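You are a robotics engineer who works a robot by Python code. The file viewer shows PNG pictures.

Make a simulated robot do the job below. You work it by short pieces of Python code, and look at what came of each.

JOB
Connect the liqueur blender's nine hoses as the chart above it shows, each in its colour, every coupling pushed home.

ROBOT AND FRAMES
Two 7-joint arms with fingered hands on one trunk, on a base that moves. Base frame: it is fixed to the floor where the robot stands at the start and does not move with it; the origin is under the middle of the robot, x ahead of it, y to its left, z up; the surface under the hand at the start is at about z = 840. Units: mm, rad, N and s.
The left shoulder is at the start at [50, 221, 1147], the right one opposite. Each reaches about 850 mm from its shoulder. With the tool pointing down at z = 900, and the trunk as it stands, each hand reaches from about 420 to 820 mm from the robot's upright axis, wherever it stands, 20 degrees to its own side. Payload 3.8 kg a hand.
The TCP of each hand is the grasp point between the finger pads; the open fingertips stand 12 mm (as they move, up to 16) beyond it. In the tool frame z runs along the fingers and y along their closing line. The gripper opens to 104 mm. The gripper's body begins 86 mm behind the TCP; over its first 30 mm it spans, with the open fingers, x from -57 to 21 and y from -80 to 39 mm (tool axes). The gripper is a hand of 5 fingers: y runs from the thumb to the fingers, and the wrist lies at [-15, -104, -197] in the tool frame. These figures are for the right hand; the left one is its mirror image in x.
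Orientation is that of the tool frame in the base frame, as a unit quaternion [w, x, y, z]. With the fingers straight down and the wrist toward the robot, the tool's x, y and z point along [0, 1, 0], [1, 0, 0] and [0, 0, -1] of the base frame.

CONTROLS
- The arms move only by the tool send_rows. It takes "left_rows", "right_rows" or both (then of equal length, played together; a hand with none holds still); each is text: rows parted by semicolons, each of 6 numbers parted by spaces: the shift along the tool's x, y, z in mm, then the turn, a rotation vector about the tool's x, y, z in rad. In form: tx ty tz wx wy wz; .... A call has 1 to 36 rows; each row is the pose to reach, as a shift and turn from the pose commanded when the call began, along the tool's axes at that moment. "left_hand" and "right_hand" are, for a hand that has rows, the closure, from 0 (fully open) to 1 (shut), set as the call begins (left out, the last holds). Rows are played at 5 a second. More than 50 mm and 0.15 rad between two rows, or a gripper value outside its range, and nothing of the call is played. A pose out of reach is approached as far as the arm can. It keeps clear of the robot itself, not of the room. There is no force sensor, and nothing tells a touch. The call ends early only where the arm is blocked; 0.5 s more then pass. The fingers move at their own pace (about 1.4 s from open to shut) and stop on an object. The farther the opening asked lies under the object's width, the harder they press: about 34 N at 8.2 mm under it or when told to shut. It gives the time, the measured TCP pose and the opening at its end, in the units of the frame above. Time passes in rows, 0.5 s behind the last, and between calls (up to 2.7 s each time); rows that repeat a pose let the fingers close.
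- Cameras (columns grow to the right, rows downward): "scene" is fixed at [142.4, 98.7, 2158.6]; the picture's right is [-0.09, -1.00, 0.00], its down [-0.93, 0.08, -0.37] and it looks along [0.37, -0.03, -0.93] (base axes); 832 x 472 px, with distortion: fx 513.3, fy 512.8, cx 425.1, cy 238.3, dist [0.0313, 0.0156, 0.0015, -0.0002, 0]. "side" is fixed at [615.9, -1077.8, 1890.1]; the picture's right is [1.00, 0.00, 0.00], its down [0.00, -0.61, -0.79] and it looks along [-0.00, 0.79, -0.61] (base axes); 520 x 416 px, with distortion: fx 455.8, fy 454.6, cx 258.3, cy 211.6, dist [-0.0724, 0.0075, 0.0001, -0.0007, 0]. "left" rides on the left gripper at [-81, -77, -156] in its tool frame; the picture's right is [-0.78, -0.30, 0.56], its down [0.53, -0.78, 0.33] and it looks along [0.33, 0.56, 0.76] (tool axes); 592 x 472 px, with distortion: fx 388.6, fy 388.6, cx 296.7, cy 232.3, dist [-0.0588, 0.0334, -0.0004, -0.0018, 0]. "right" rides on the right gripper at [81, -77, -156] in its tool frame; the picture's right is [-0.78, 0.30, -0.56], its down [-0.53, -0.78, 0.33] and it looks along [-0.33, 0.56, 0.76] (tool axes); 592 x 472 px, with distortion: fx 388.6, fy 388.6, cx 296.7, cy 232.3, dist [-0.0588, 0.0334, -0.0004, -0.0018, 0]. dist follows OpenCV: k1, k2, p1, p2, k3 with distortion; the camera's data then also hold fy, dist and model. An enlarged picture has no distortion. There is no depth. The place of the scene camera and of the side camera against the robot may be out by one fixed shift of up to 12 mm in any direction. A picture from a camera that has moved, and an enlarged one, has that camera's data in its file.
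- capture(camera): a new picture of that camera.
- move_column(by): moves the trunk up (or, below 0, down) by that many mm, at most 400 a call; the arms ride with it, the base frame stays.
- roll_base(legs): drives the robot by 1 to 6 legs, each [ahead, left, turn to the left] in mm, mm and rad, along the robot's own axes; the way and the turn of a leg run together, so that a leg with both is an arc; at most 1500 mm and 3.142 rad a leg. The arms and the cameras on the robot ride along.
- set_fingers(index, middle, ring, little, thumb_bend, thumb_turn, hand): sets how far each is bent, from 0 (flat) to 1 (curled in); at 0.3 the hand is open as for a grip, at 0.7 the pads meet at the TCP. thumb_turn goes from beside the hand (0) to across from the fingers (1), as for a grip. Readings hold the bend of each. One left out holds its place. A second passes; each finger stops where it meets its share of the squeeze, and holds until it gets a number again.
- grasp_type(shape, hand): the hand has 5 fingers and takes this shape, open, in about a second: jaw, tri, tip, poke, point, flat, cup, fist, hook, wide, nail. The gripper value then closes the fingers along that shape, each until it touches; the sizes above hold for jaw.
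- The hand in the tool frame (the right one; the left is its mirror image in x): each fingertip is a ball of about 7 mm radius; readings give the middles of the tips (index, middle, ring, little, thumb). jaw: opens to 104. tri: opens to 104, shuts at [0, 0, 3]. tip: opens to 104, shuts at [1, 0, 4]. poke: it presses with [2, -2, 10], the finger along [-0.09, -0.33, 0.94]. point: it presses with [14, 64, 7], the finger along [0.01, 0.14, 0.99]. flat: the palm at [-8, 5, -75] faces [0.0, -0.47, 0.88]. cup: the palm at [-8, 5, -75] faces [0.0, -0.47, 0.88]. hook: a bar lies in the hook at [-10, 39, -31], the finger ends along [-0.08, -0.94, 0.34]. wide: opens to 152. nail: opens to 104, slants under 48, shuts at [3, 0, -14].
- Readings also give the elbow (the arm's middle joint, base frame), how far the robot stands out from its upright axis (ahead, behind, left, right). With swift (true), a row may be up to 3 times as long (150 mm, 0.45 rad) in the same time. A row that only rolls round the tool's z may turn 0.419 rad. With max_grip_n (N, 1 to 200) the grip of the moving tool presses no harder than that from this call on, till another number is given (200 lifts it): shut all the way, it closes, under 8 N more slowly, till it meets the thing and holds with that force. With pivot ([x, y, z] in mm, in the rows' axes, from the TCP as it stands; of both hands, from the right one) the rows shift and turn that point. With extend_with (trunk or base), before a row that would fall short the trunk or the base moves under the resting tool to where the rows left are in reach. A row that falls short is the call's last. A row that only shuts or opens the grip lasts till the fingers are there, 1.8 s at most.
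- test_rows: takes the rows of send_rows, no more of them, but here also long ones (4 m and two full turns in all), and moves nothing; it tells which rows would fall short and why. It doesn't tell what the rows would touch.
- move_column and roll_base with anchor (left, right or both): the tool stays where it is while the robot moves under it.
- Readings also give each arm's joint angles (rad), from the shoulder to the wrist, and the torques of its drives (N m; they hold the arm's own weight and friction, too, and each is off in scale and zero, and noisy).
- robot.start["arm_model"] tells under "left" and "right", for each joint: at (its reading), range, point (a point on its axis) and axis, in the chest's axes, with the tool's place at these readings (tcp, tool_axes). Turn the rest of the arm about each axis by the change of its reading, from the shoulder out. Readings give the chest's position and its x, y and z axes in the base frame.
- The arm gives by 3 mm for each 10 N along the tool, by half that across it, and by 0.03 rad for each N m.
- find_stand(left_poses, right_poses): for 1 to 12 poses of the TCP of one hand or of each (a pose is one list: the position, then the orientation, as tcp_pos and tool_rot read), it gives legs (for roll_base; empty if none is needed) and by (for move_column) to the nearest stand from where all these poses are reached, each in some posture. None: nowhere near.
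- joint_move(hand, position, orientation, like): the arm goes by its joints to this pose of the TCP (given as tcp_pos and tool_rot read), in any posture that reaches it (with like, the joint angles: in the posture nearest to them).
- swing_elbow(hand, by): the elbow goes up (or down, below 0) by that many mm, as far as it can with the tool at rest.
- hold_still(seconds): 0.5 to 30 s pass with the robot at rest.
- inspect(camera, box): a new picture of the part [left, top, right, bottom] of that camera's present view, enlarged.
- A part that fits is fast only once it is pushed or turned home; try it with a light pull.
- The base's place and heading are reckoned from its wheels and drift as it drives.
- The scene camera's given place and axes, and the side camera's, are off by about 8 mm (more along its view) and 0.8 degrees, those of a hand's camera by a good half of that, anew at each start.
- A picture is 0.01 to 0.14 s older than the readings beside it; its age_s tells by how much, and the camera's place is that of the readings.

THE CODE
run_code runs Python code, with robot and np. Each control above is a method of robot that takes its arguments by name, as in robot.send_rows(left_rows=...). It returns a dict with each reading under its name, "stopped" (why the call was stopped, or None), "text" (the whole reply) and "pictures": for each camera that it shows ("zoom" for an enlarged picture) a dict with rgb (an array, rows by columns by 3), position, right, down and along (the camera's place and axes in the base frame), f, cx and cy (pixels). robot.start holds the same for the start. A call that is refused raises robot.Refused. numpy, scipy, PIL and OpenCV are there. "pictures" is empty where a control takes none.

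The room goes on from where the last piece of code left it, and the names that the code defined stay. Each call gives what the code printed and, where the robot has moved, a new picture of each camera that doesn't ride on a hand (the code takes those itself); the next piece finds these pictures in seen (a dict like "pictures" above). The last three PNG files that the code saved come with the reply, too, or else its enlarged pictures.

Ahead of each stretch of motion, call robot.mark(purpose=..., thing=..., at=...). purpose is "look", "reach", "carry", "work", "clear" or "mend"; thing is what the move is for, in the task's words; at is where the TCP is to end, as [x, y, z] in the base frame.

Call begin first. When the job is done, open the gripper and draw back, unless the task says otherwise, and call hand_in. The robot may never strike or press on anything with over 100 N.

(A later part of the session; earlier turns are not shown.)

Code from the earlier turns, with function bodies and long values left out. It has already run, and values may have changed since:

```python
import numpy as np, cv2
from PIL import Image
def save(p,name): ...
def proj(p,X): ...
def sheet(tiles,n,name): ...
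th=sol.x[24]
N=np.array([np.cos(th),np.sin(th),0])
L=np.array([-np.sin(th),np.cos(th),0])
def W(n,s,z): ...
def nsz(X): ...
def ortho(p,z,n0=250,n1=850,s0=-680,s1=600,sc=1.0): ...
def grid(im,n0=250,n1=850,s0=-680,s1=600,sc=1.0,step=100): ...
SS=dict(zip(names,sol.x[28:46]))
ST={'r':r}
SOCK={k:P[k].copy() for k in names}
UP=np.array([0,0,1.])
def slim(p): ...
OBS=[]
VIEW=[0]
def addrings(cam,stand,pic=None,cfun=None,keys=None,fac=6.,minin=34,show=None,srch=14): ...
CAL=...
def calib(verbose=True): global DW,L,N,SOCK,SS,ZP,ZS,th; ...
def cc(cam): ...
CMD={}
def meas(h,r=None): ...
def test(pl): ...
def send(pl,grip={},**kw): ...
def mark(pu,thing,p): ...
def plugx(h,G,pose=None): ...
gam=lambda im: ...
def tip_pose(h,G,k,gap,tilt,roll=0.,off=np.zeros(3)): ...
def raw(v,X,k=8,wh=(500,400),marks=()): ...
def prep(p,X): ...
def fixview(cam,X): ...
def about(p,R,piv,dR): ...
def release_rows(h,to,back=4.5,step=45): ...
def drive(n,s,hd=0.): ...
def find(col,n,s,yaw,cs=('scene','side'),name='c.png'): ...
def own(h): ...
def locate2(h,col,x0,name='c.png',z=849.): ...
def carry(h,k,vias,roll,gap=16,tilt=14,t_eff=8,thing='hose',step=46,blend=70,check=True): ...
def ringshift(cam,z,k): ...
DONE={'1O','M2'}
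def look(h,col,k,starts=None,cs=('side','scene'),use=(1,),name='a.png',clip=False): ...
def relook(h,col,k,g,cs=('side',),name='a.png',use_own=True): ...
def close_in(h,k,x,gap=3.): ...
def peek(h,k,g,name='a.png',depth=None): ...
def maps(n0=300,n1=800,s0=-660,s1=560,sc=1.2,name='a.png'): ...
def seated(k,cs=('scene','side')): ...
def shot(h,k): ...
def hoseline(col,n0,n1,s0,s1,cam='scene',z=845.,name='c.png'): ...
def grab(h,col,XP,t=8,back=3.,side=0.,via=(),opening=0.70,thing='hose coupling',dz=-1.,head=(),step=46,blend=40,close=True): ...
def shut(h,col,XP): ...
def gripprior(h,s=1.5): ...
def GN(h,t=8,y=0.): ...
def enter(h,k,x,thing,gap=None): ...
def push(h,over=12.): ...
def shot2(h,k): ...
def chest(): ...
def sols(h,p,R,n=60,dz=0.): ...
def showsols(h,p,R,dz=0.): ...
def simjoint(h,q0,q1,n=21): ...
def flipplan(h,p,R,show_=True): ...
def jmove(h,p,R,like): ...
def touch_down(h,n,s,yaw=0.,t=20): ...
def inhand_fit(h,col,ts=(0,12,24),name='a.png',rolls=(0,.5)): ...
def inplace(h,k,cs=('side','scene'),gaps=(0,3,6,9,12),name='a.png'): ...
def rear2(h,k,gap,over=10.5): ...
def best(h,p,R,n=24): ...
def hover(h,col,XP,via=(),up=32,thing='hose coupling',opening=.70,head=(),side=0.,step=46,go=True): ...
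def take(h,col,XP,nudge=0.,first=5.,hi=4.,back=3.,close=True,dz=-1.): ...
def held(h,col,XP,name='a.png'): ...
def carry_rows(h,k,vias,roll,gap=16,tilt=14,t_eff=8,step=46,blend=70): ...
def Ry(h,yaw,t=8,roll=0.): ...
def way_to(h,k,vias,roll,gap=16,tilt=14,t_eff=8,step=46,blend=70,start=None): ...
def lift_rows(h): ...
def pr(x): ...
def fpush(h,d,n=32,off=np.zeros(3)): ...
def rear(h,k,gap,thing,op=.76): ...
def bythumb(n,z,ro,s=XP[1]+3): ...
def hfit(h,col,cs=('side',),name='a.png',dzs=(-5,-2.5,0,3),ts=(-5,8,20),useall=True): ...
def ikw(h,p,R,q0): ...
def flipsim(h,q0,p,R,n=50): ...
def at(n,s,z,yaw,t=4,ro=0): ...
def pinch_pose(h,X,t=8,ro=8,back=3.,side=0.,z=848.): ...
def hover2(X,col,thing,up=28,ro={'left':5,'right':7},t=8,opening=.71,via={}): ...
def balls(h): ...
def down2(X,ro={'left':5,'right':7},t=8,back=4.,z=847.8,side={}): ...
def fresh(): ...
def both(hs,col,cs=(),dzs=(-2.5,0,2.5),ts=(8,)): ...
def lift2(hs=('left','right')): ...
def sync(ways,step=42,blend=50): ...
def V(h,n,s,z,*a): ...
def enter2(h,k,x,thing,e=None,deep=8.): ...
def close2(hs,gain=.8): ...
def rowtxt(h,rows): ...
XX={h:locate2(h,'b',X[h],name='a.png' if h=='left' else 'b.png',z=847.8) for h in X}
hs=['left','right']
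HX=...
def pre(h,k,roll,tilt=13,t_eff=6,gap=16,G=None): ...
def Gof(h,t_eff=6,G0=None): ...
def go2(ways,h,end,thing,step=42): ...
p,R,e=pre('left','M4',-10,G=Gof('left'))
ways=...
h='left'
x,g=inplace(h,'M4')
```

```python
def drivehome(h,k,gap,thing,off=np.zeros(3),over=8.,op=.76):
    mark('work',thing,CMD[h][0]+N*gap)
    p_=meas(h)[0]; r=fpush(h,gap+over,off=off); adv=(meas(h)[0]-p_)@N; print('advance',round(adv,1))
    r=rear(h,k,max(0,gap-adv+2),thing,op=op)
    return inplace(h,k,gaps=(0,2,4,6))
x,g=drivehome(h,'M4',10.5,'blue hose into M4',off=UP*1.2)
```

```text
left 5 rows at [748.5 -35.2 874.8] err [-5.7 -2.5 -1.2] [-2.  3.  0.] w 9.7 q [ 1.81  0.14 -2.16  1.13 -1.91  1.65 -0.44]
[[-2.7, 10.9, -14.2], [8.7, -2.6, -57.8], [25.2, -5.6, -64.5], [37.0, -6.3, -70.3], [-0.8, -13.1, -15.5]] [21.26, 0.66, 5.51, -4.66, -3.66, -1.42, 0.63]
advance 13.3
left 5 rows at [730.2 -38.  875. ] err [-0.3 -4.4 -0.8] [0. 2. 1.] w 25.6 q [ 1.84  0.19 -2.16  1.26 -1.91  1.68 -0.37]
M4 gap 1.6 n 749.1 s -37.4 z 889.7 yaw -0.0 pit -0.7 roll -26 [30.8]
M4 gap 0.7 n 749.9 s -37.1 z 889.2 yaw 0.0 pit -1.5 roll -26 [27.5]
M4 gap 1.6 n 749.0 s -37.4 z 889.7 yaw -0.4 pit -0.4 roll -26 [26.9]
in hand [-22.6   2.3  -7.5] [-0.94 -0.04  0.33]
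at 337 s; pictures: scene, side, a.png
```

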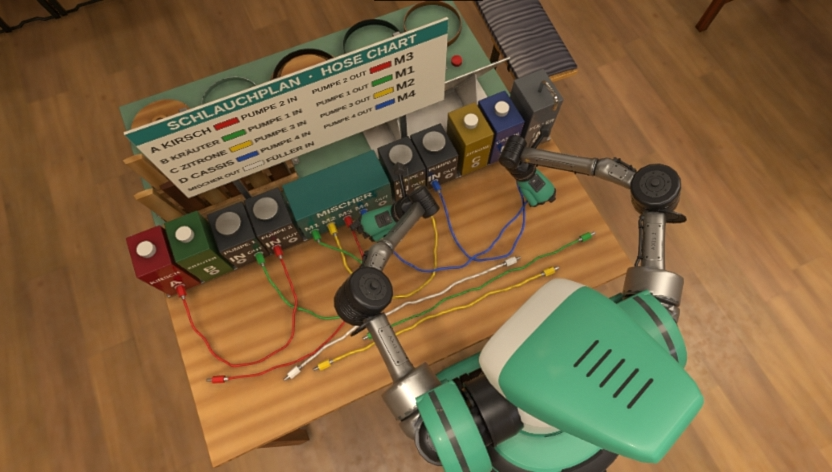

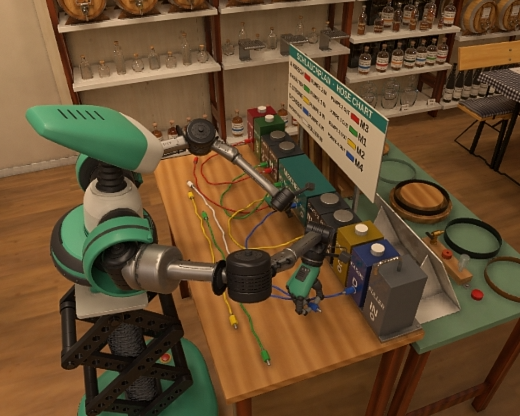

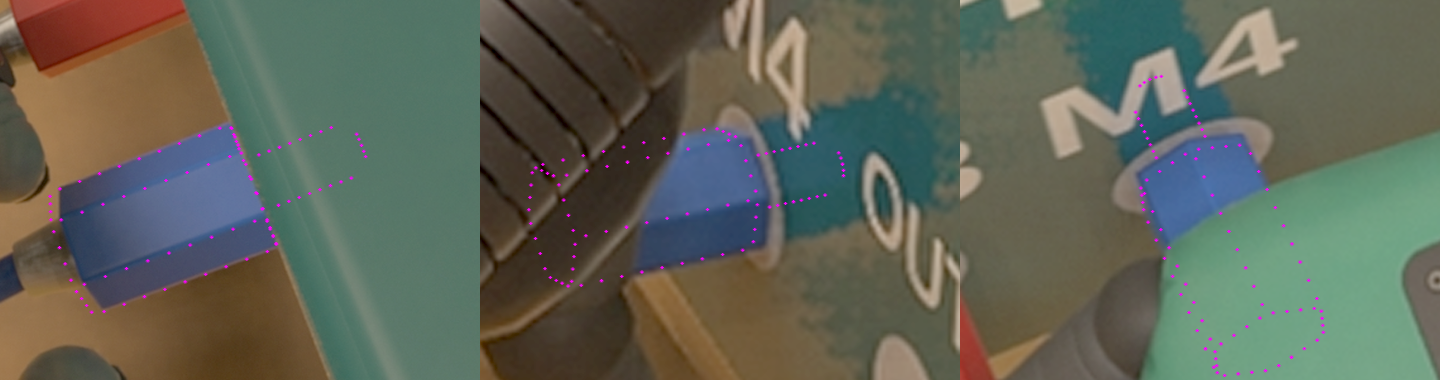

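```python
_,xs=seated('M4')
X1L=find('r',512,455,72,name='b.png')
pl_,Rl=pinch_pose('left',X1L,ro=8)
p0,R0=CMD['left']
p,R,e=pre('right','4O',27,G=Gof('right',4))
ways={'left':[(p0-R0[:,2]*40-N*8+UP*4,R0),V('left',650,90,955,15,14,0),V('left',570,330,945,55,10,6),(pl_+UP*65,Rl),(pl_+UP*30,Rl)],
      'right':[V('right',620,-490,892,-64,14,9),V('right',630,-440,900,-48,14,14),V('right',655,-340,895,-15,16,22),(p-N*28+UP*6-L*6,R),(p,R)]}
if abs(DW-14.6-xs[0])<.8 and go2(ways,'right',e,'second blue hose to PUMPE 4 OUT',step=44):
    DONE.add('M4')
    o=addrings('right',CAL['stand'],cfun=cc('right'),fac=5,keys=['4O','C','3I','MO','F']); print(list(o)); calib(False); print(DW,th)
    x,g,vs=look('right','b','4O',starts=[plugx('right',Gof('right',t)) for t in(-5,5,14)],use=(1,2))
```

```text
M4 gap 3.7 n 746.9 s -38.1 z 888.8 yaw 0.3 pit 0.6 roll 18 [ 5.6 18.3]
r n 511.0 s 455.1 z 847.0 yaw 68.0 pit -0.7 roll 0 sd [0.08 0.11 0.2 ] [0.2 0.4 0.8] [33.8 45.6]
at 337 s; pictures: b.png
```

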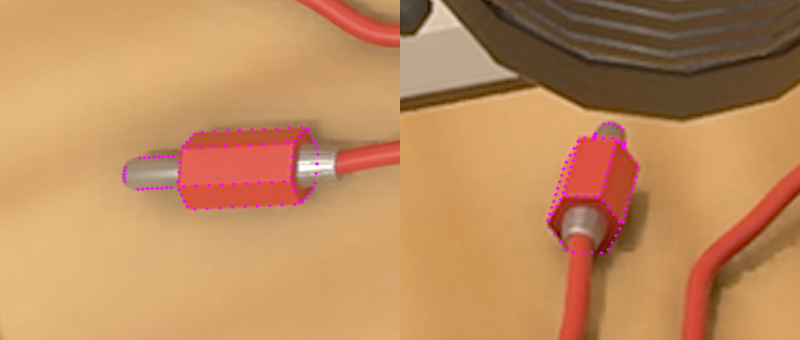

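```python
tl=[]
for k in('M3','M4'):
    for c in('scene','side'):
        v=fixview(c,SOCK[k]); tl.append(raw(v,SOCK[k]-N*6,k=10,wh=(420,360)))
z=cc('left')(robot.inspect(camera='left',box=[202,150,442,342])['pictures']['zoom']); p_,R_=meas('left')
im=gam(ortho(z,ZS,715,765,-60,30,9.)); im=grid(im,715,765,-60,30,9.,5)
sheet(tl,4,'a.png'); Image.fromarray(im).save('b.png')
```

```text
at 337 s; pictures: a.png, b.png
```

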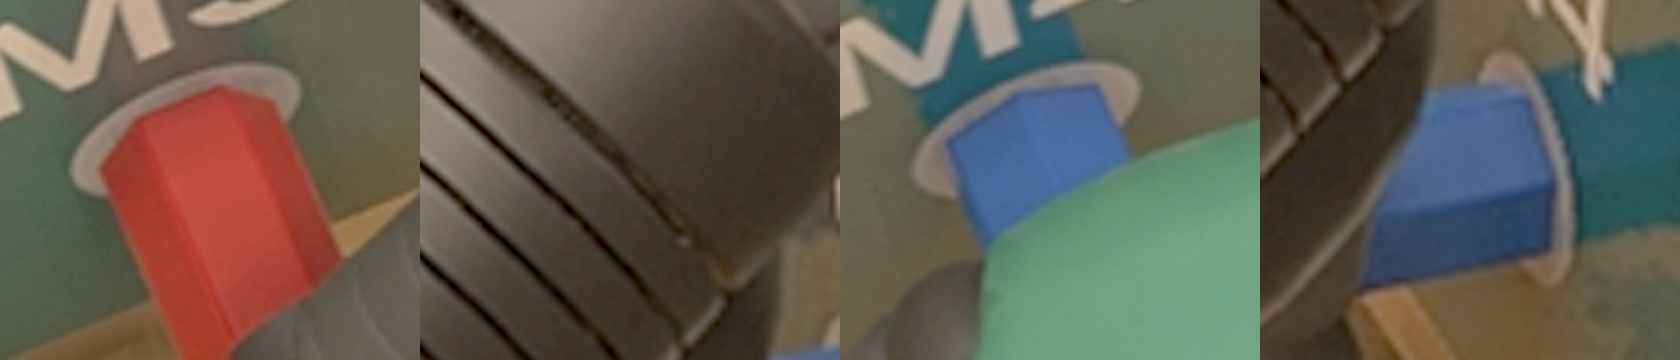

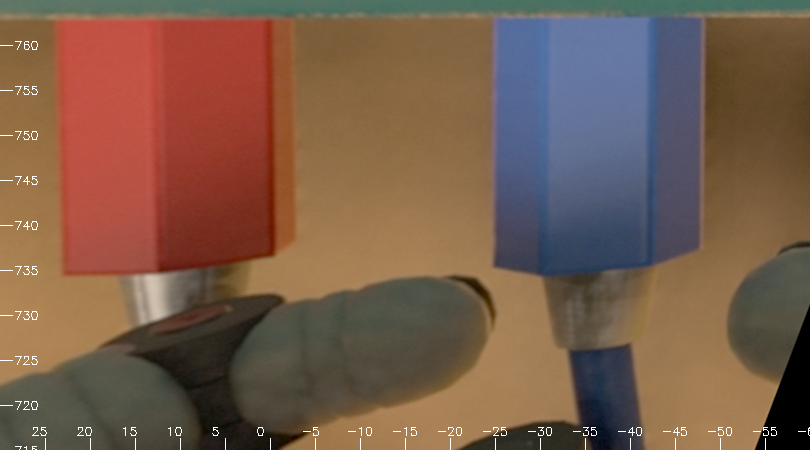

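```python
if go2(ways,'right',e,'second blue hose to PUMPE 4 OUT',step=44):
    DONE.add('M4')
    o=addrings('right',CAL['stand'],cfun=cc('right'),fac=5,keys=['4O','C','3I','MO','F']); print(list(o)); calib(False); print(DW,th)
    x,g,vs=look('right','b','4O',starts=[plugx('right',Gof('right',t)) for t in(-5,5,14)],use=(1,2))
```

```text
left 17 rows at [513.3 447.8 862.4] err [ 0.8 -2.8 -0.9] [ 0. -3. -4.] w 24.9 q [ 1.96  1.31 -2.2   1.19 -1.72  1.62 -0.47]
right 17 rows at [ 715.4 -293.5  867.7] err [-1.2 -1.4 -0.8] [ 0. -2. -0.] w 11.4 q [ 1.84  0.47 -1.99  1.51 -1.77  1.24 -0.41]
[]
765.2619028464029 0.35928178822597556
rings [None, array([-0.1, -0.1]), array([-0.2,  0. ])]
68.1 n 717.9 s -296.0 z 880.7 yaw 2.9 pit 14.2 roll 7 [47.   2.8 18.3] tip [-18.3   2.4  -1.2]
59.9 n 718.2 s -295.9 z 885.8 yaw 2.9 pit 26.8 roll 44 [35.2  2.2 22.4] tip [-20.3   2.4  10.1]
55.6 n 718.7 s -295.8 z 885.4 yaw 2.7 pit 23.2 roll 44 [35.4  0.7 19.5] tip [-19.    2.4   8. ]
in hand [  6.2  -3.3 -11.5] [ 1.   -0.05  0.07]
at 341 s; pictures: scene, side, a.png
```

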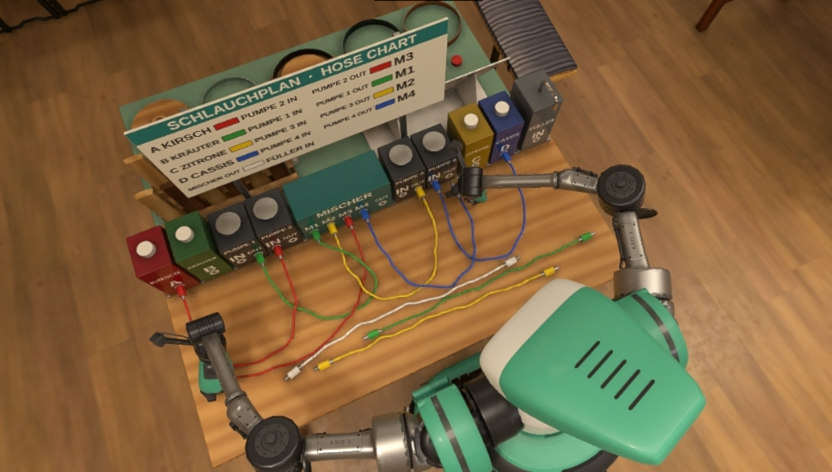

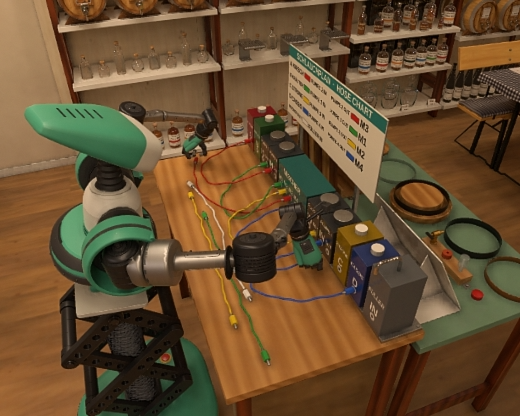

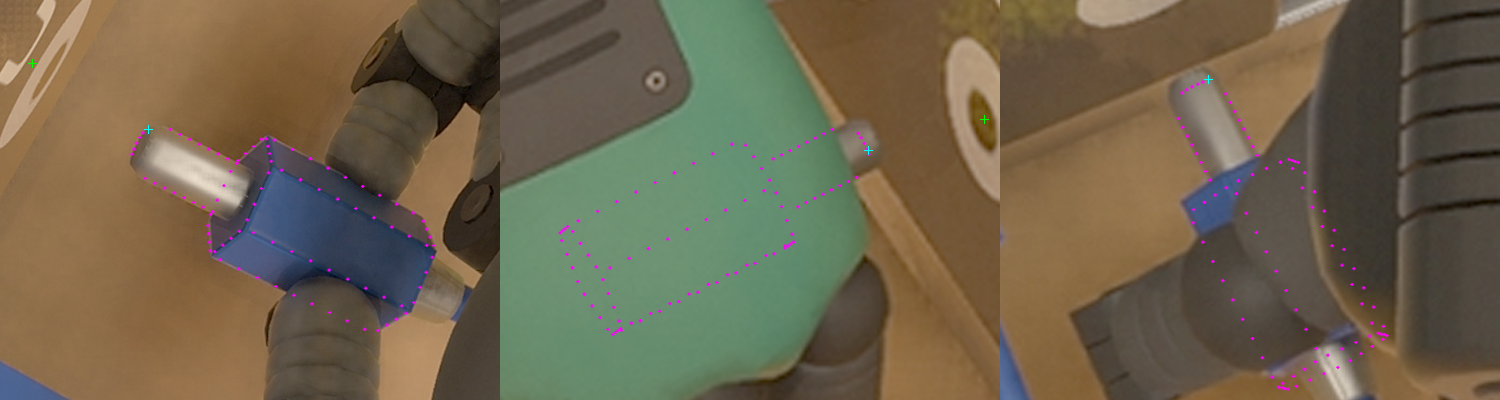

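```python
def rect(h,k,name='a.png',z=ZS):
    zz=cc(h)(robot.inspect(camera=h,box=[130,160,370,352] if h=='right' else [222,160,462,352])['pictures']['zoom']); v=fixview('scene',SOCK[k]-N*15); s=round(SS[k])
    ims=[grid(gam(ortho(p,z,715,785,s-30,s+30,9.)),715,785,s-30,s+30,9.,5) for p in(zz,v)]; Image.fromarray(np.hstack(ims)).save(name); print(SS[k],DW)
rect('right','4O')
```

```text
-296.8980225420165 765.2619028464029
at 341 s; pictures: a.png
```

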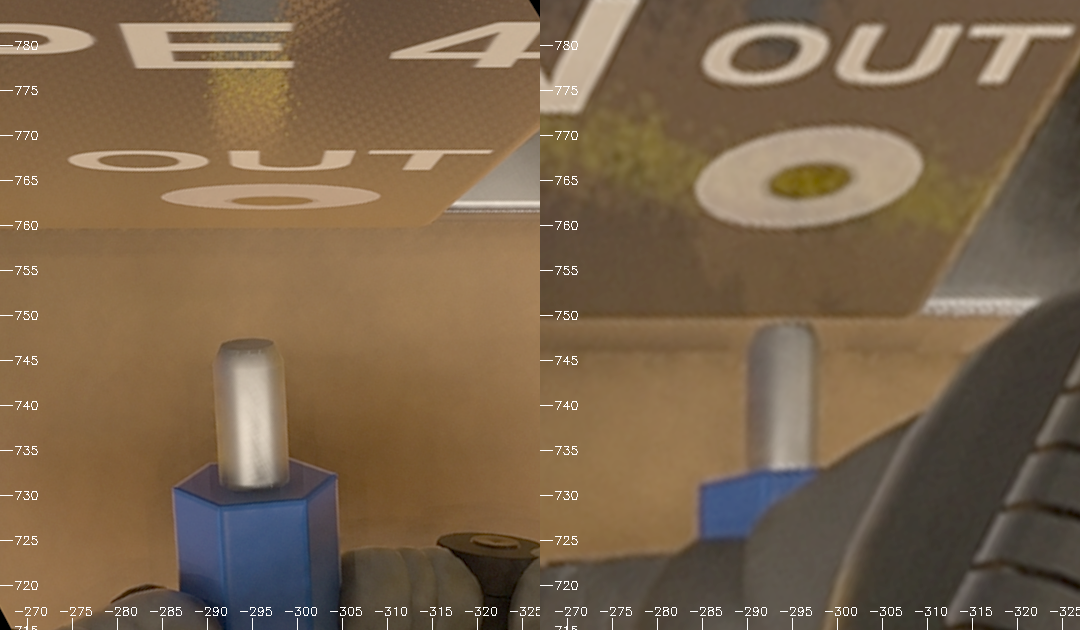

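```python
def addmanual(cam,k,n,s,w=1.):
    z=robot.inspect(camera=cam,box=[130,160,370,352] if cam=='right' else [222,160,462,352])['pictures']['zoom']; VIEW[0]+=1
    OBS.append((cam,VIEW[0],CAL['stand'],slim(z),k,proj(cc(cam)(z),W(n,s,ZS))[0],w))
h='right'
addmanual(h,'4O',763.2,-297.0,.6)
r=enter2(h,'4O',x,'blue hose into PUMPE 4 OUT',e=(-16.7,2.9,-.7),deep=7.5)
calib(False); print(DW,th,SS['4O'])
x,g=inplace(h,'4O')
```

```text
right 5 rows at [ 738.4 -295.   875.2] err [-1.3 -1.6 -1.8] [ 1. -0. -2.] w 11.8 q [ 1.83  0.44 -1.97  1.4  -1.74  1.24 -0.48]
[[4.5, 8.9, -13.9], [-7.6, -4.7, -54.9], [-24.8, -5.9, -61.4], [-37.0, -7.2, -67.0], [1.7, -18.3, -15.6]] [16.96, -0.76, 7.92, -2.13, -0.82, -0.58, 0.13]
763.5252278619395 0.359985178591665 -297.48977527321466
4O gap 10.5 n 738.4 s -299.7 z 888.6 yaw 0.1 pit 2.5 roll -55 [35.7]
4O gap 10.5 n 738.4 s -299.6 z 888.9 yaw -0.2 pit 2.7 roll -55 [31.8]
4O gap 10.5 n 738.4 s -299.7 z 888.6 yaw 0.2 pit 2.6 roll 0 [30.4]
in hand [  4.1  -2.2 -13.2] [0.97 0.08 0.23]
at 343 s; pictures: scene, side, a.png
```

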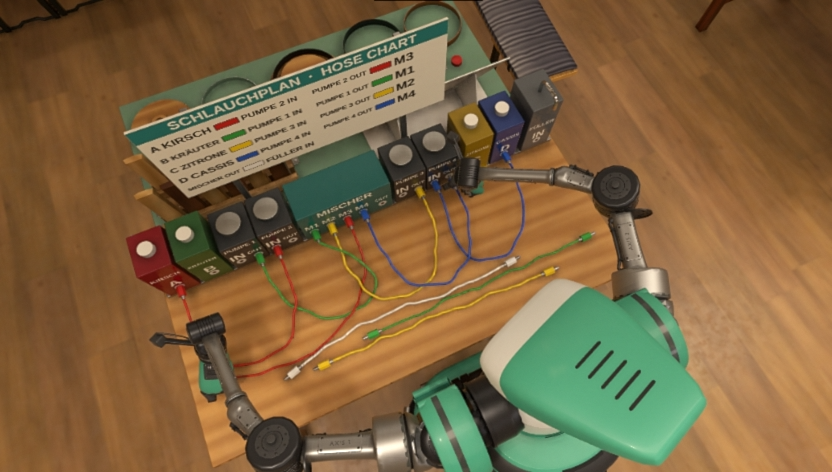

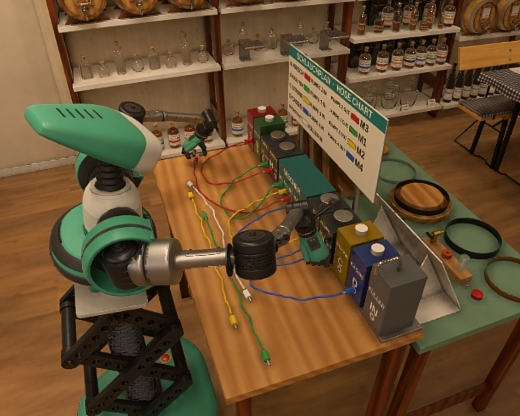

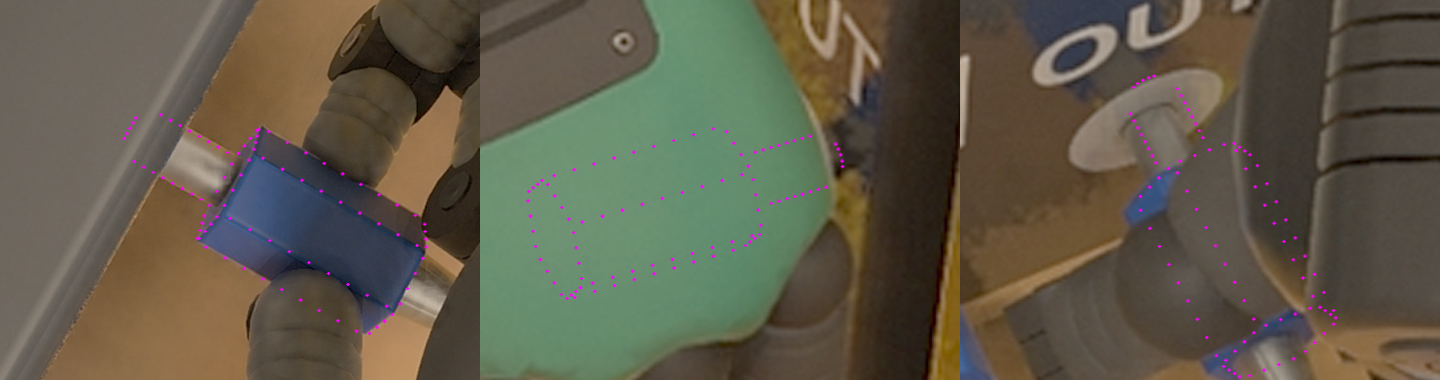

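```python
x,g=drivehome(h,'4O',10.5,'blue hose into PUMPE 4 OUT',off=UP*1.+L*.5)
def rearcheck(h,k,name='b.png',half=60):
    z=cc(h)(robot.inspect(camera=h,box=[150,170,410,378] if h=='right' else [182,170,442,378])['pictures']['zoom']); s=round(SS[k])
    a=grid(gam(ortho(z,ZS,715,775,s-half,s+half,7.)),715,775,s-half,s+half,7.,5)
    b=[raw(fixview(c,SOCK[k]),SOCK[k]-N*8,k=9,wh=(420,a.shape[0])) for c in('scene','side')]
    Image.fromarray(np.hstack([a]+b)).save(name)
rearcheck(h,'4O')
```

```text
right 5 rows at [ 748.3 -294.8  875.9] err [-9.7 -1.4 -2.1] [-3.  5. -1.] w 6.9 q [ 1.81  0.4  -1.96  1.32 -1.72  1.24 -0.53]
[[2.1, 9.8, -12.8], [-8.3, -3.1, -58.1], [-26.0, -3.8, -65.7], [-36.9, -5.4, -69.8], [-0.7, -13.9, -14.6]] [21.82, 1.83, 10.58, -7.84, -3.93, -2.75, 0.54]
advance 10.1
right 5 rows at [ 725.4 -291.9  877.3] err [-0.3 -1.4 -0.2] [-2. -4. -1.] w 27.2 q [ 1.84  0.46 -1.97  1.46 -1.76  1.25 -0.44]
4O gap 3.9 n 745.0 s -298.2 z 888.7 yaw 1.3 pit 1.4 roll 7 [42.8]
4O gap 3.9 n 745.0 s -298.2 z 888.7 yaw 1.3 pit 1.5 roll 7 [42.]
4O gap 3.9 n 745.0 s -298.3 z 888.8 yaw 1.4 pit 1.6 roll 6 [41.5]
in hand [22.3  2.6 -7.2] [0.96 0.07 0.26]
at 345 s; pictures: scene, side, a.png, b.png
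```

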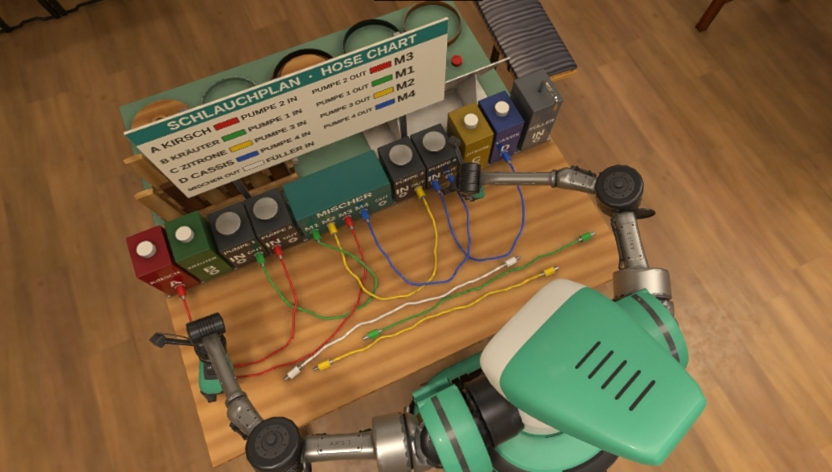

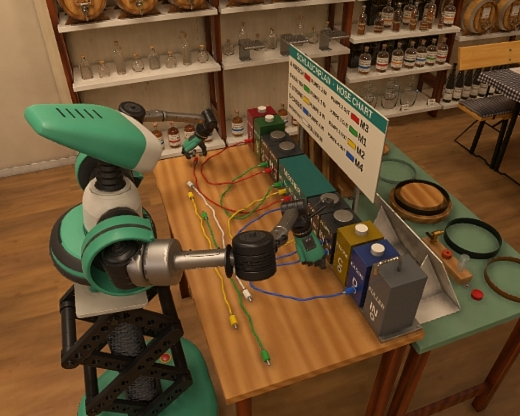

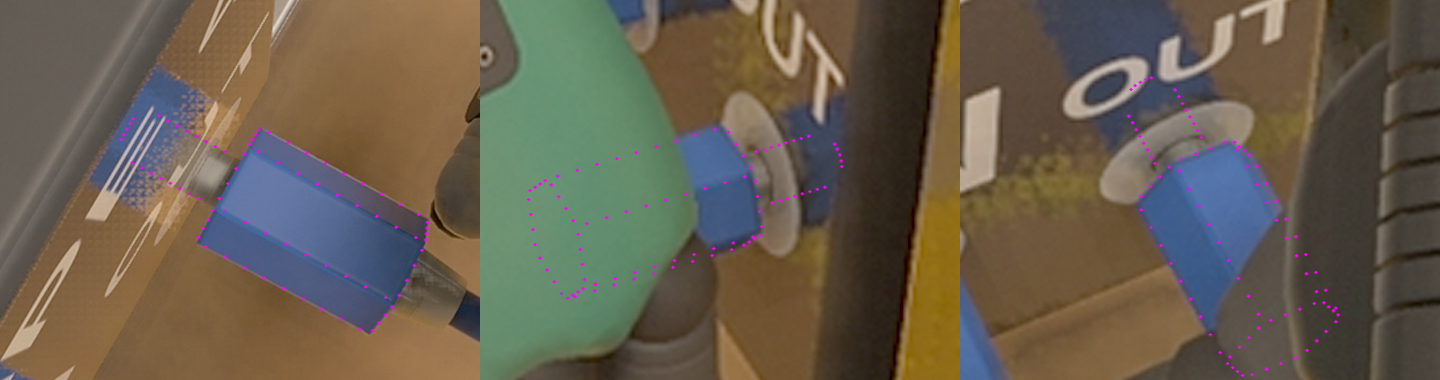

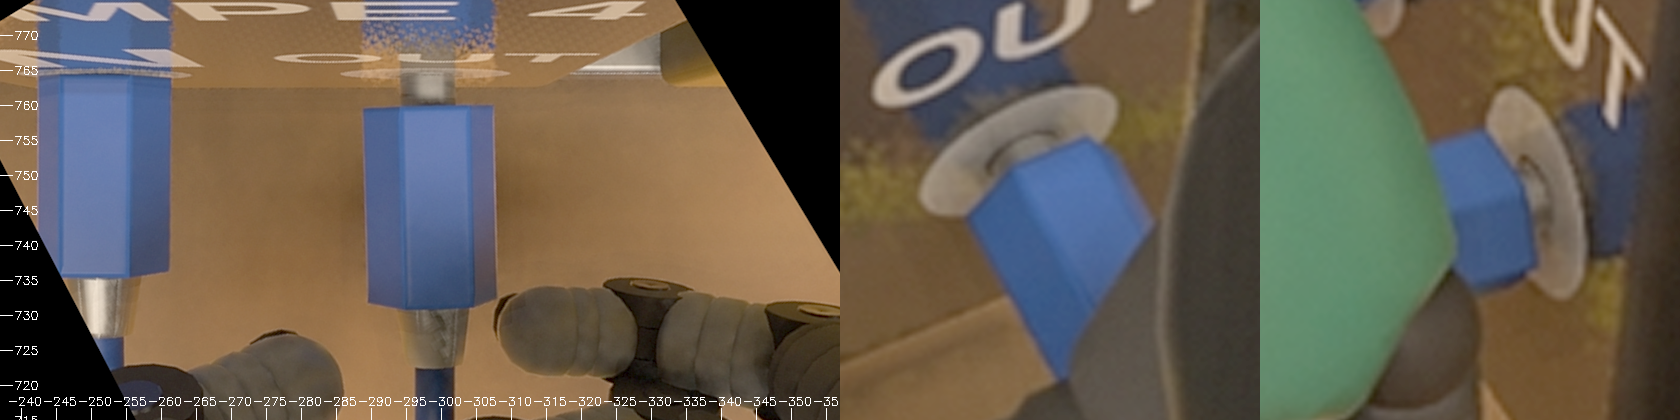

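```python
def rear2(h,k,gap,over=10.5,off=np.zeros(3)):
    pr,Ra=CMD[h]; p1=pr+off; d=gap+over-off@N
    r=send({h:[(p1,Ra),(p1,Ra),(p1+N*d/3,Ra),(p1+N*d*2/3,Ra),(p1+N*d,Ra)]},{h:0.93},max_grip_n=20); print(r[h+'_fingertips'],r[h+'_joint torques']); return r
r=rear2(h,'4O',4.5,over=9.5,off=-N*2-L*1.2)
x,g=inplace(h,'4O',gaps=(0,2,4)); rearcheck(h,'4O')
```

```text
right 5 rows at [ 734.4 -294.   877.1] err [-5.2 -2.3 -0.4] [-2. -2. -0.] w 9.4 q [ 1.83  0.44 -1.96  1.41 -1.75  1.25 -0.48]
[[3.3, 11.8, -13.2], [-9.1, -2.9, -52.4], [-24.6, -7.2, -60.3], [-36.4, -7.7, -66.6], [1.4, -13.9, -16.0]] [18.49, 1.5, 8.65, -5.07, -2.02, -0.95, 0.28]
4O gap 0.1 n 748.8 s -299.8 z 889.5 yaw -0.2 pit -1.0 roll -54 [33.4]
4O gap 0.1 n 748.9 s -299.8 z 889.4 yaw -0.3 pit -0.6 roll -54 [32.4]
4O gap 0.1 n 748.9 s -297.0 z 889.6 yaw -0.0 pit 0.0 roll 19 [31.2]
in hand [17.5  1.1 -9.2] [0.95 0.11 0.28]
at 347 s; pictures: scene, side, a.png, b.png
```

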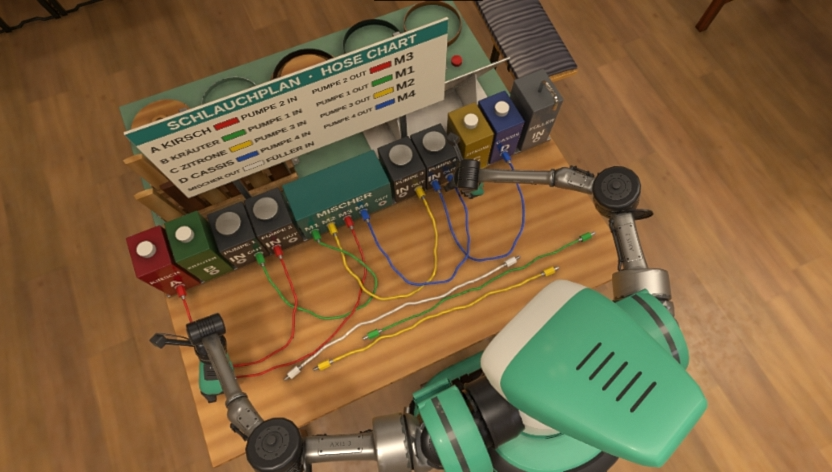

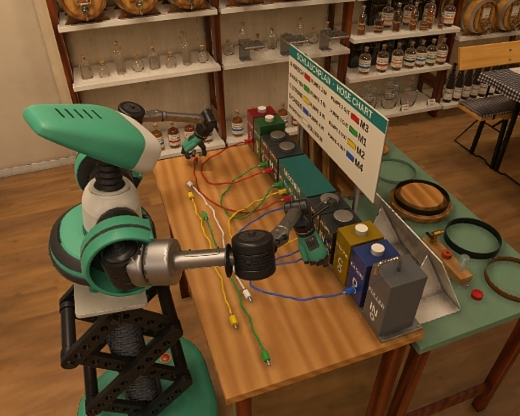

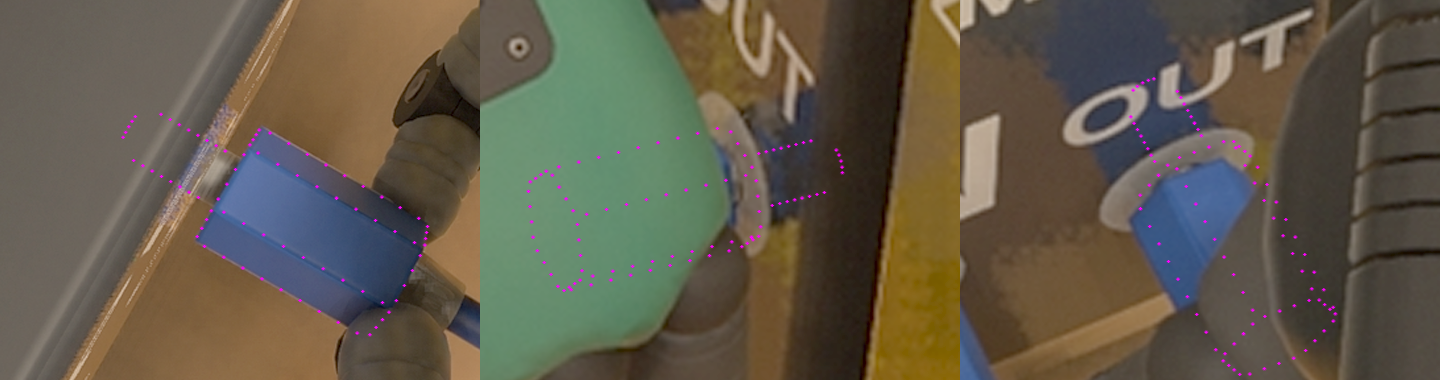

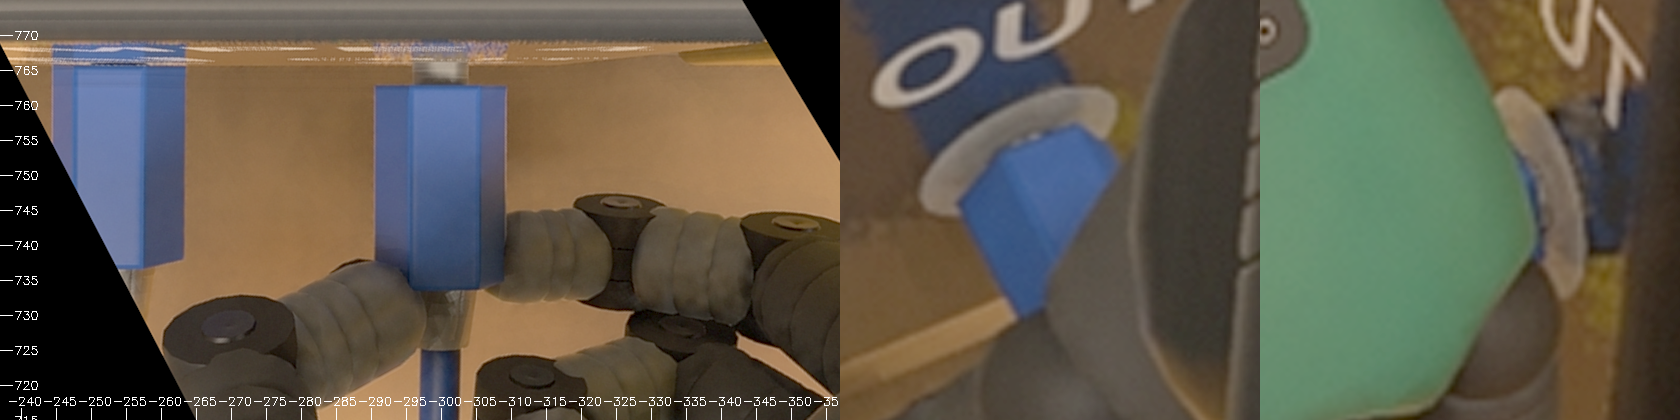

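```python
p,R=CMD[h]
r=send({h:[(p+N*3+L*.5,R),(p+N*6+L*1,R)]}); print(r[h+'_fingertips'],r[h+'_joint torques'])
rearcheck(h,'4O')
```

```text
right 2 rows at [ 736.7 -292.7  876.4] err [-8.9 -2.  -1.1] [-2. -4. -1.] w 9.8 q [ 1.82  0.42 -1.96  1.38 -1.74  1.25 -0.49]
[[3.6, 10.8, -13.7], [-8.8, -1.9, -57.1], [-26.2, -4.0, -65.6], [-37.6, -6.0, -69.8], [0.0, -12.9, -16.0]] [20.1, 2.11, 8.93, -6.14, -2.85, -1.72, 0.44]
at 348 s; pictures: scene, side, b.png
```

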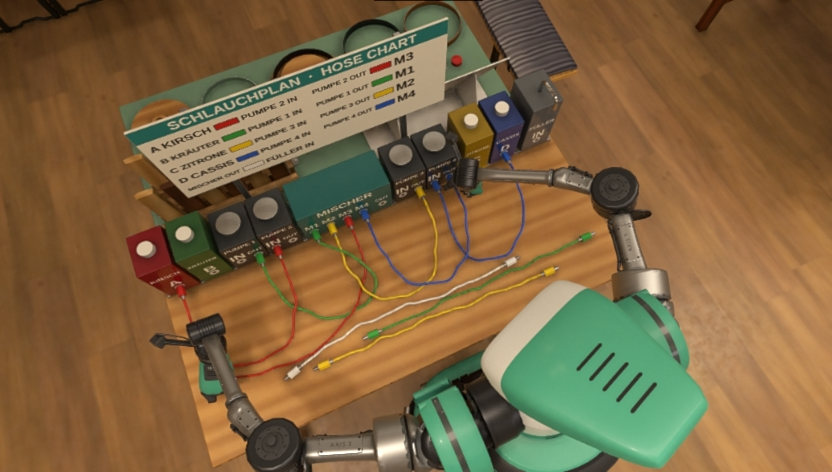

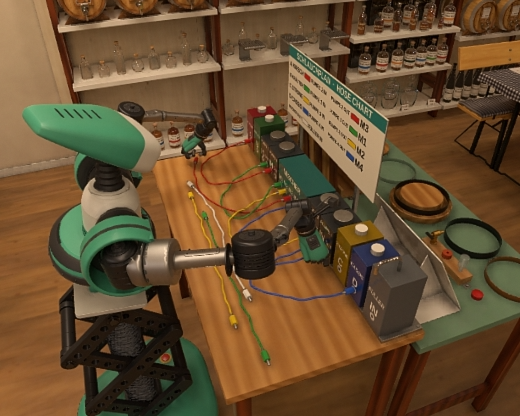

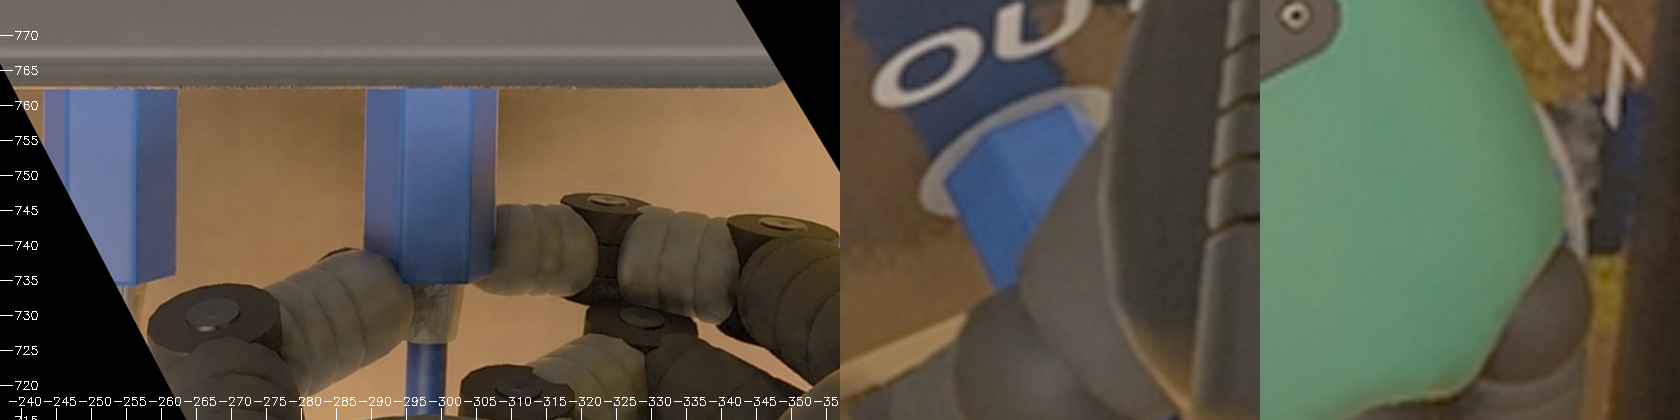

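```python
DONE.add('4O')
XP=locate2('left','r',X1L,z=847.5); XYR=find('y',413,-429,-92,cs=('scene',),name='b.png')
pg,Rg=pinch_pose('right',XYR,ro=7)
rr=release_rows('right',[V('right',600,-380,950,-40,12,12),(pg+UP*70,Rg),(pg+UP*60,Rg)],back=10)
P=pinch_pose('left',XP,ro=8,back=5.,z=848.3); ST['P']={'left':P}; e_=(meas('left')[0]-CMD['left'][0])*[.8,.8,0]
ll=[CMD['left']]*(len(rr)-4)+[(P[0]-e_+UP*d,P[1]) for d in(22,12,3,0)]
t=test({'left':ll,'right':rr}); print(len(rr),t[:200])
if t.startswith('every'):
    mark('reach','first red hose, free coupling',P[0]); r=send({'left':ll,'right':rr},{'left':.72,'right':.71},max_grip_n=200)
    print(nsz(meas('left')[0]-P[0]).round(1),*np.round(balls('left'),1)); tl,_=seated('4O'); tl2,_=seated('M4'); sheet(tl+tl2,4,'a.png'); save(own('left'),'b.png')
```

```text
plug n 509.3 s 452.8 z 847.5 yaw 67.1 pit 0.6 roll -1 [38.8] | free z 845.9
y n 410.3 s -424.9 z 848.8 yaw -94.0 pit -0.7 roll 0 sd [0.48 0.98 2.68] [0.3 0.7 0.9] [39.7]
17 every row is in reach
left fingertips at the last pose, as now bent (base frame): [[300.0, 598.0, 843.0], [319.0, 582.0, 879.0], [320.0, 565.0, 884.0], [320.0, 552.0, 889.0], [339.0, 597.0, 850.0]]
ri
left 17 rows at [512.  444.8 834.4] err [ 1.1 -4.1  0.8] [1. 1. 1.] w 29.4 q [ 1.89  1.32 -2.16  1.19 -1.73  1.58 -0.46]
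right 17 rows at [ 411.2 -425.   892.9] err [-0.1 -3.5 -0.7] [-0. -7.  1.] w 30.7 q [ 2.05  1.04 -2.11  2.23 -1.13  1.58  1.21]
[ 2.1 -1.7  0.8] [488.9 454.2 846. ] [527.6 437.8 852.2]
4O gap -0.1 n 749.1 s -297.3 z 889.9 yaw 0.0 pit 1.5 roll 3 [30.2 20.3]
M4 gap 0.3 n 748.6 s -38.4 z 889.7 yaw -1.4 pit 0.8 roll -28 [20.8 31.9]
at 352 s; pictures: scene, side, c.png, a.png, b.png
```

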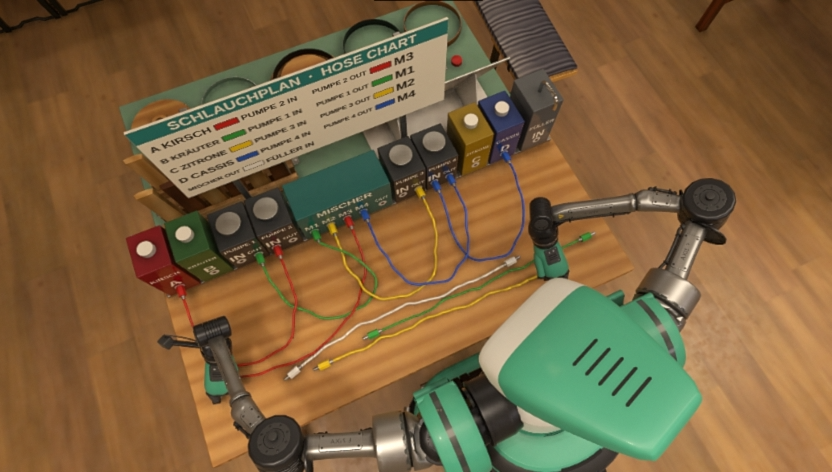

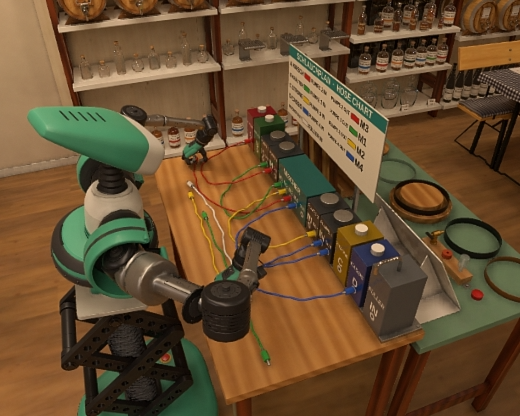

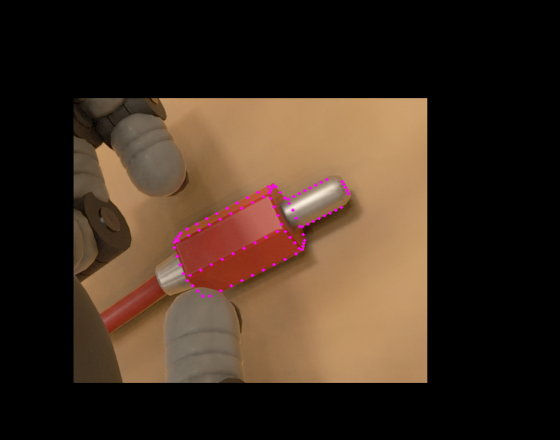

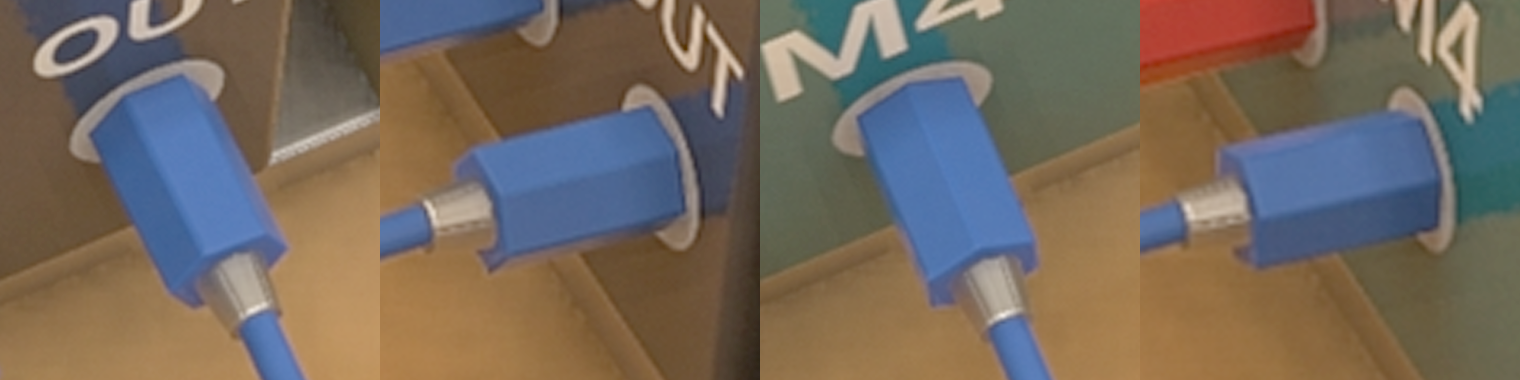

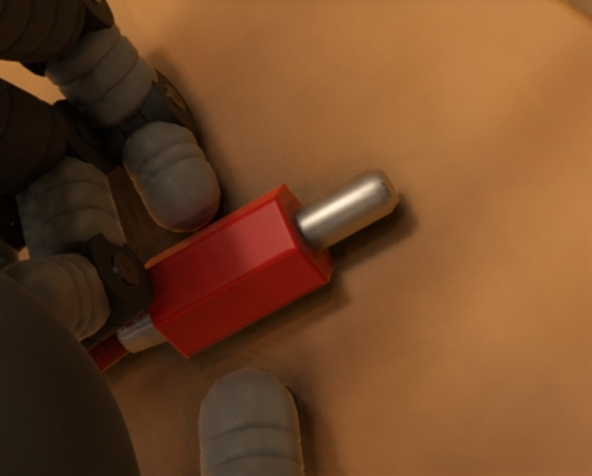

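```python
h='left'; r=close2([h]); ok=9<r['left_width']<17
if ok:
    mark('carry','first red hose to PUMPE 2 OUT',SOCK['2O']-N*45)
    r=send(lift2([h])); HX=both([h],'r'); g=HX[h][1]
    if -16.5<g['c'][2]<-11 and 9<r['left_width']<15:
        p,R,e=pre(h,'2O',-5,G=Gof(h,5),tilt=14)
        ways={h:[V(h,525,420,920,60,14,6),V(h,575,320,975,35,20,3),V(h,635,195,950,8,20,-2),(p-N*34+UP*10,R),(p,R)]}
        if go2(ways,h,e,'first red hose to PUMPE 2 OUT'):
            x,g,vs=look(h,'r','2O',starts=[plugx(h,Gof(h,t)) for t in(-8,2,12)],use=(1,2)); rect(h,'2O','b.png')
```

```text
left 4 rows at [509.4 447.1 834.4] err [ 0.1 -3.1  0.8] [1. 2. 2.] w 16.0 q [ 1.89  1.32 -2.16  1.19 -1.73  1.58 -0.46]
left off [-0.6  0.6  0.8] balls [493.1 456.2 847.6] [519.2 443.2 852.6]
left 4 rows at [509.4 439.1 850.8] err [ 0.2 -2.2 -0.8] [-4. -1. -2.] w 12.0 q [ 1.93  1.35 -2.14  1.26 -1.76  1.64 -0.44]
left balls [494.7 446.8 861.7] [519.2 435.  867.9]
[45.2] n 509.6 s 443.1 z 862.2 yaw 69.2 pit 2.3 roll 7 [ -5.3  -0.2 -10.9] [-1.    0.03  0.09]
[44.9] n 509.6 s 443.1 z 862.3 yaw 69.1 pit 2.3 roll 8 [ -5.3  -0.2 -11. ] [-1.    0.03  0.09]
[43.1] n 509.5 s 443.1 z 862.2 yaw 69.2 pit 2.2 roll 7 [ -5.2  -0.2 -10.8] [-1.    0.03  0.09]
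at 354 s; pictures: scene, side, c.png
```

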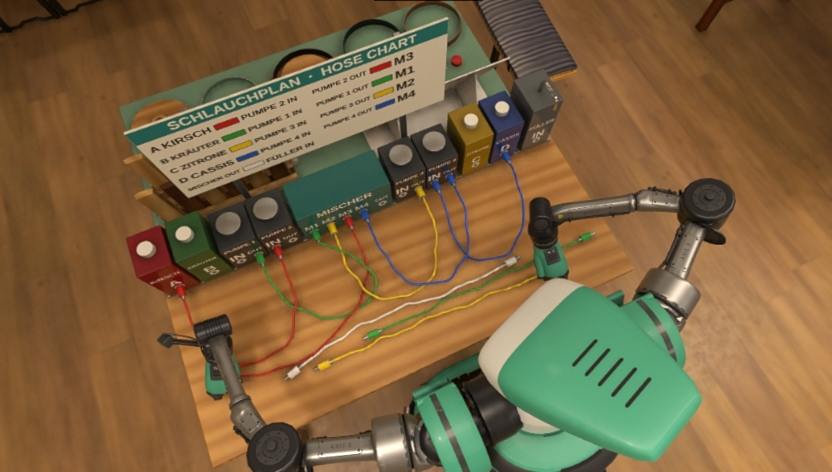

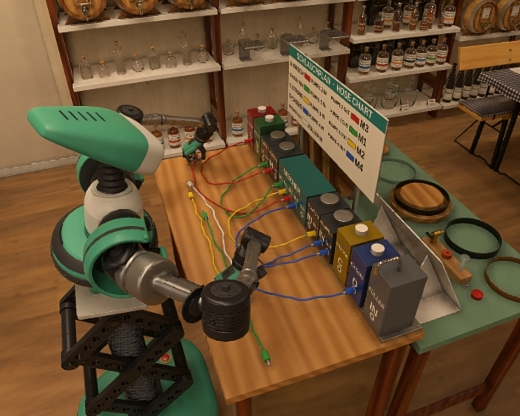

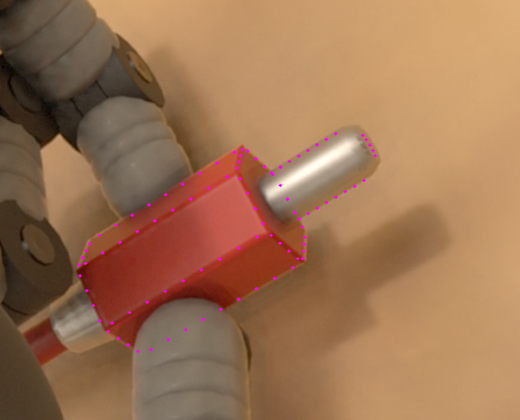

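```python
p,R,e=pre(h,'2O',-5,G=Gof(h,4),tilt=14)
ways={h:[V(h,525,420,915,60,14,6),V(h,575,320,965,35,20,3),V(h,635,195,945,8,20,-2),(p-N*34+UP*10,R),(p,R)]}
if go2(ways,h,e,'first red hose to PUMPE 2 OUT'):
    x,g,vs=look(h,'r','2O',starts=[plugx(h,Gof(h,t)) for t in(-8,2,12)],use=(1,2)); rect(h,'2O','b.png')
```

```text
left 14 rows at [718.2 157.2 867.3] err [ 0.8 -5.4 -0.5] [-3.  1. -3.] w 11.9 q [ 1.87  0.78 -2.13  1.54 -2.15  1.49 -0.58]
rings [None, array([0.1, 0. ]), array([-0.1, -0. ])]
96.3 n 720.3 s 157.6 z 881.2 yaw -4.0 pit 16.0 roll 26 [43.8 39.8 12.7] tip [-14.4  -7.   -0. ]
59.7 n 719.8 s 157.5 z 883.0 yaw -10.7 pit 23.1 roll 9 [28.3 24.5  7. ] tip [-16.6 -10.2   5.2]
in hand [ -6.3   1.5 -12.5] [-1.   -0.06  0.03]
162.57301023102534 763.5252278619395
at 358 s; pictures: scene, side, a.png, b.png
```

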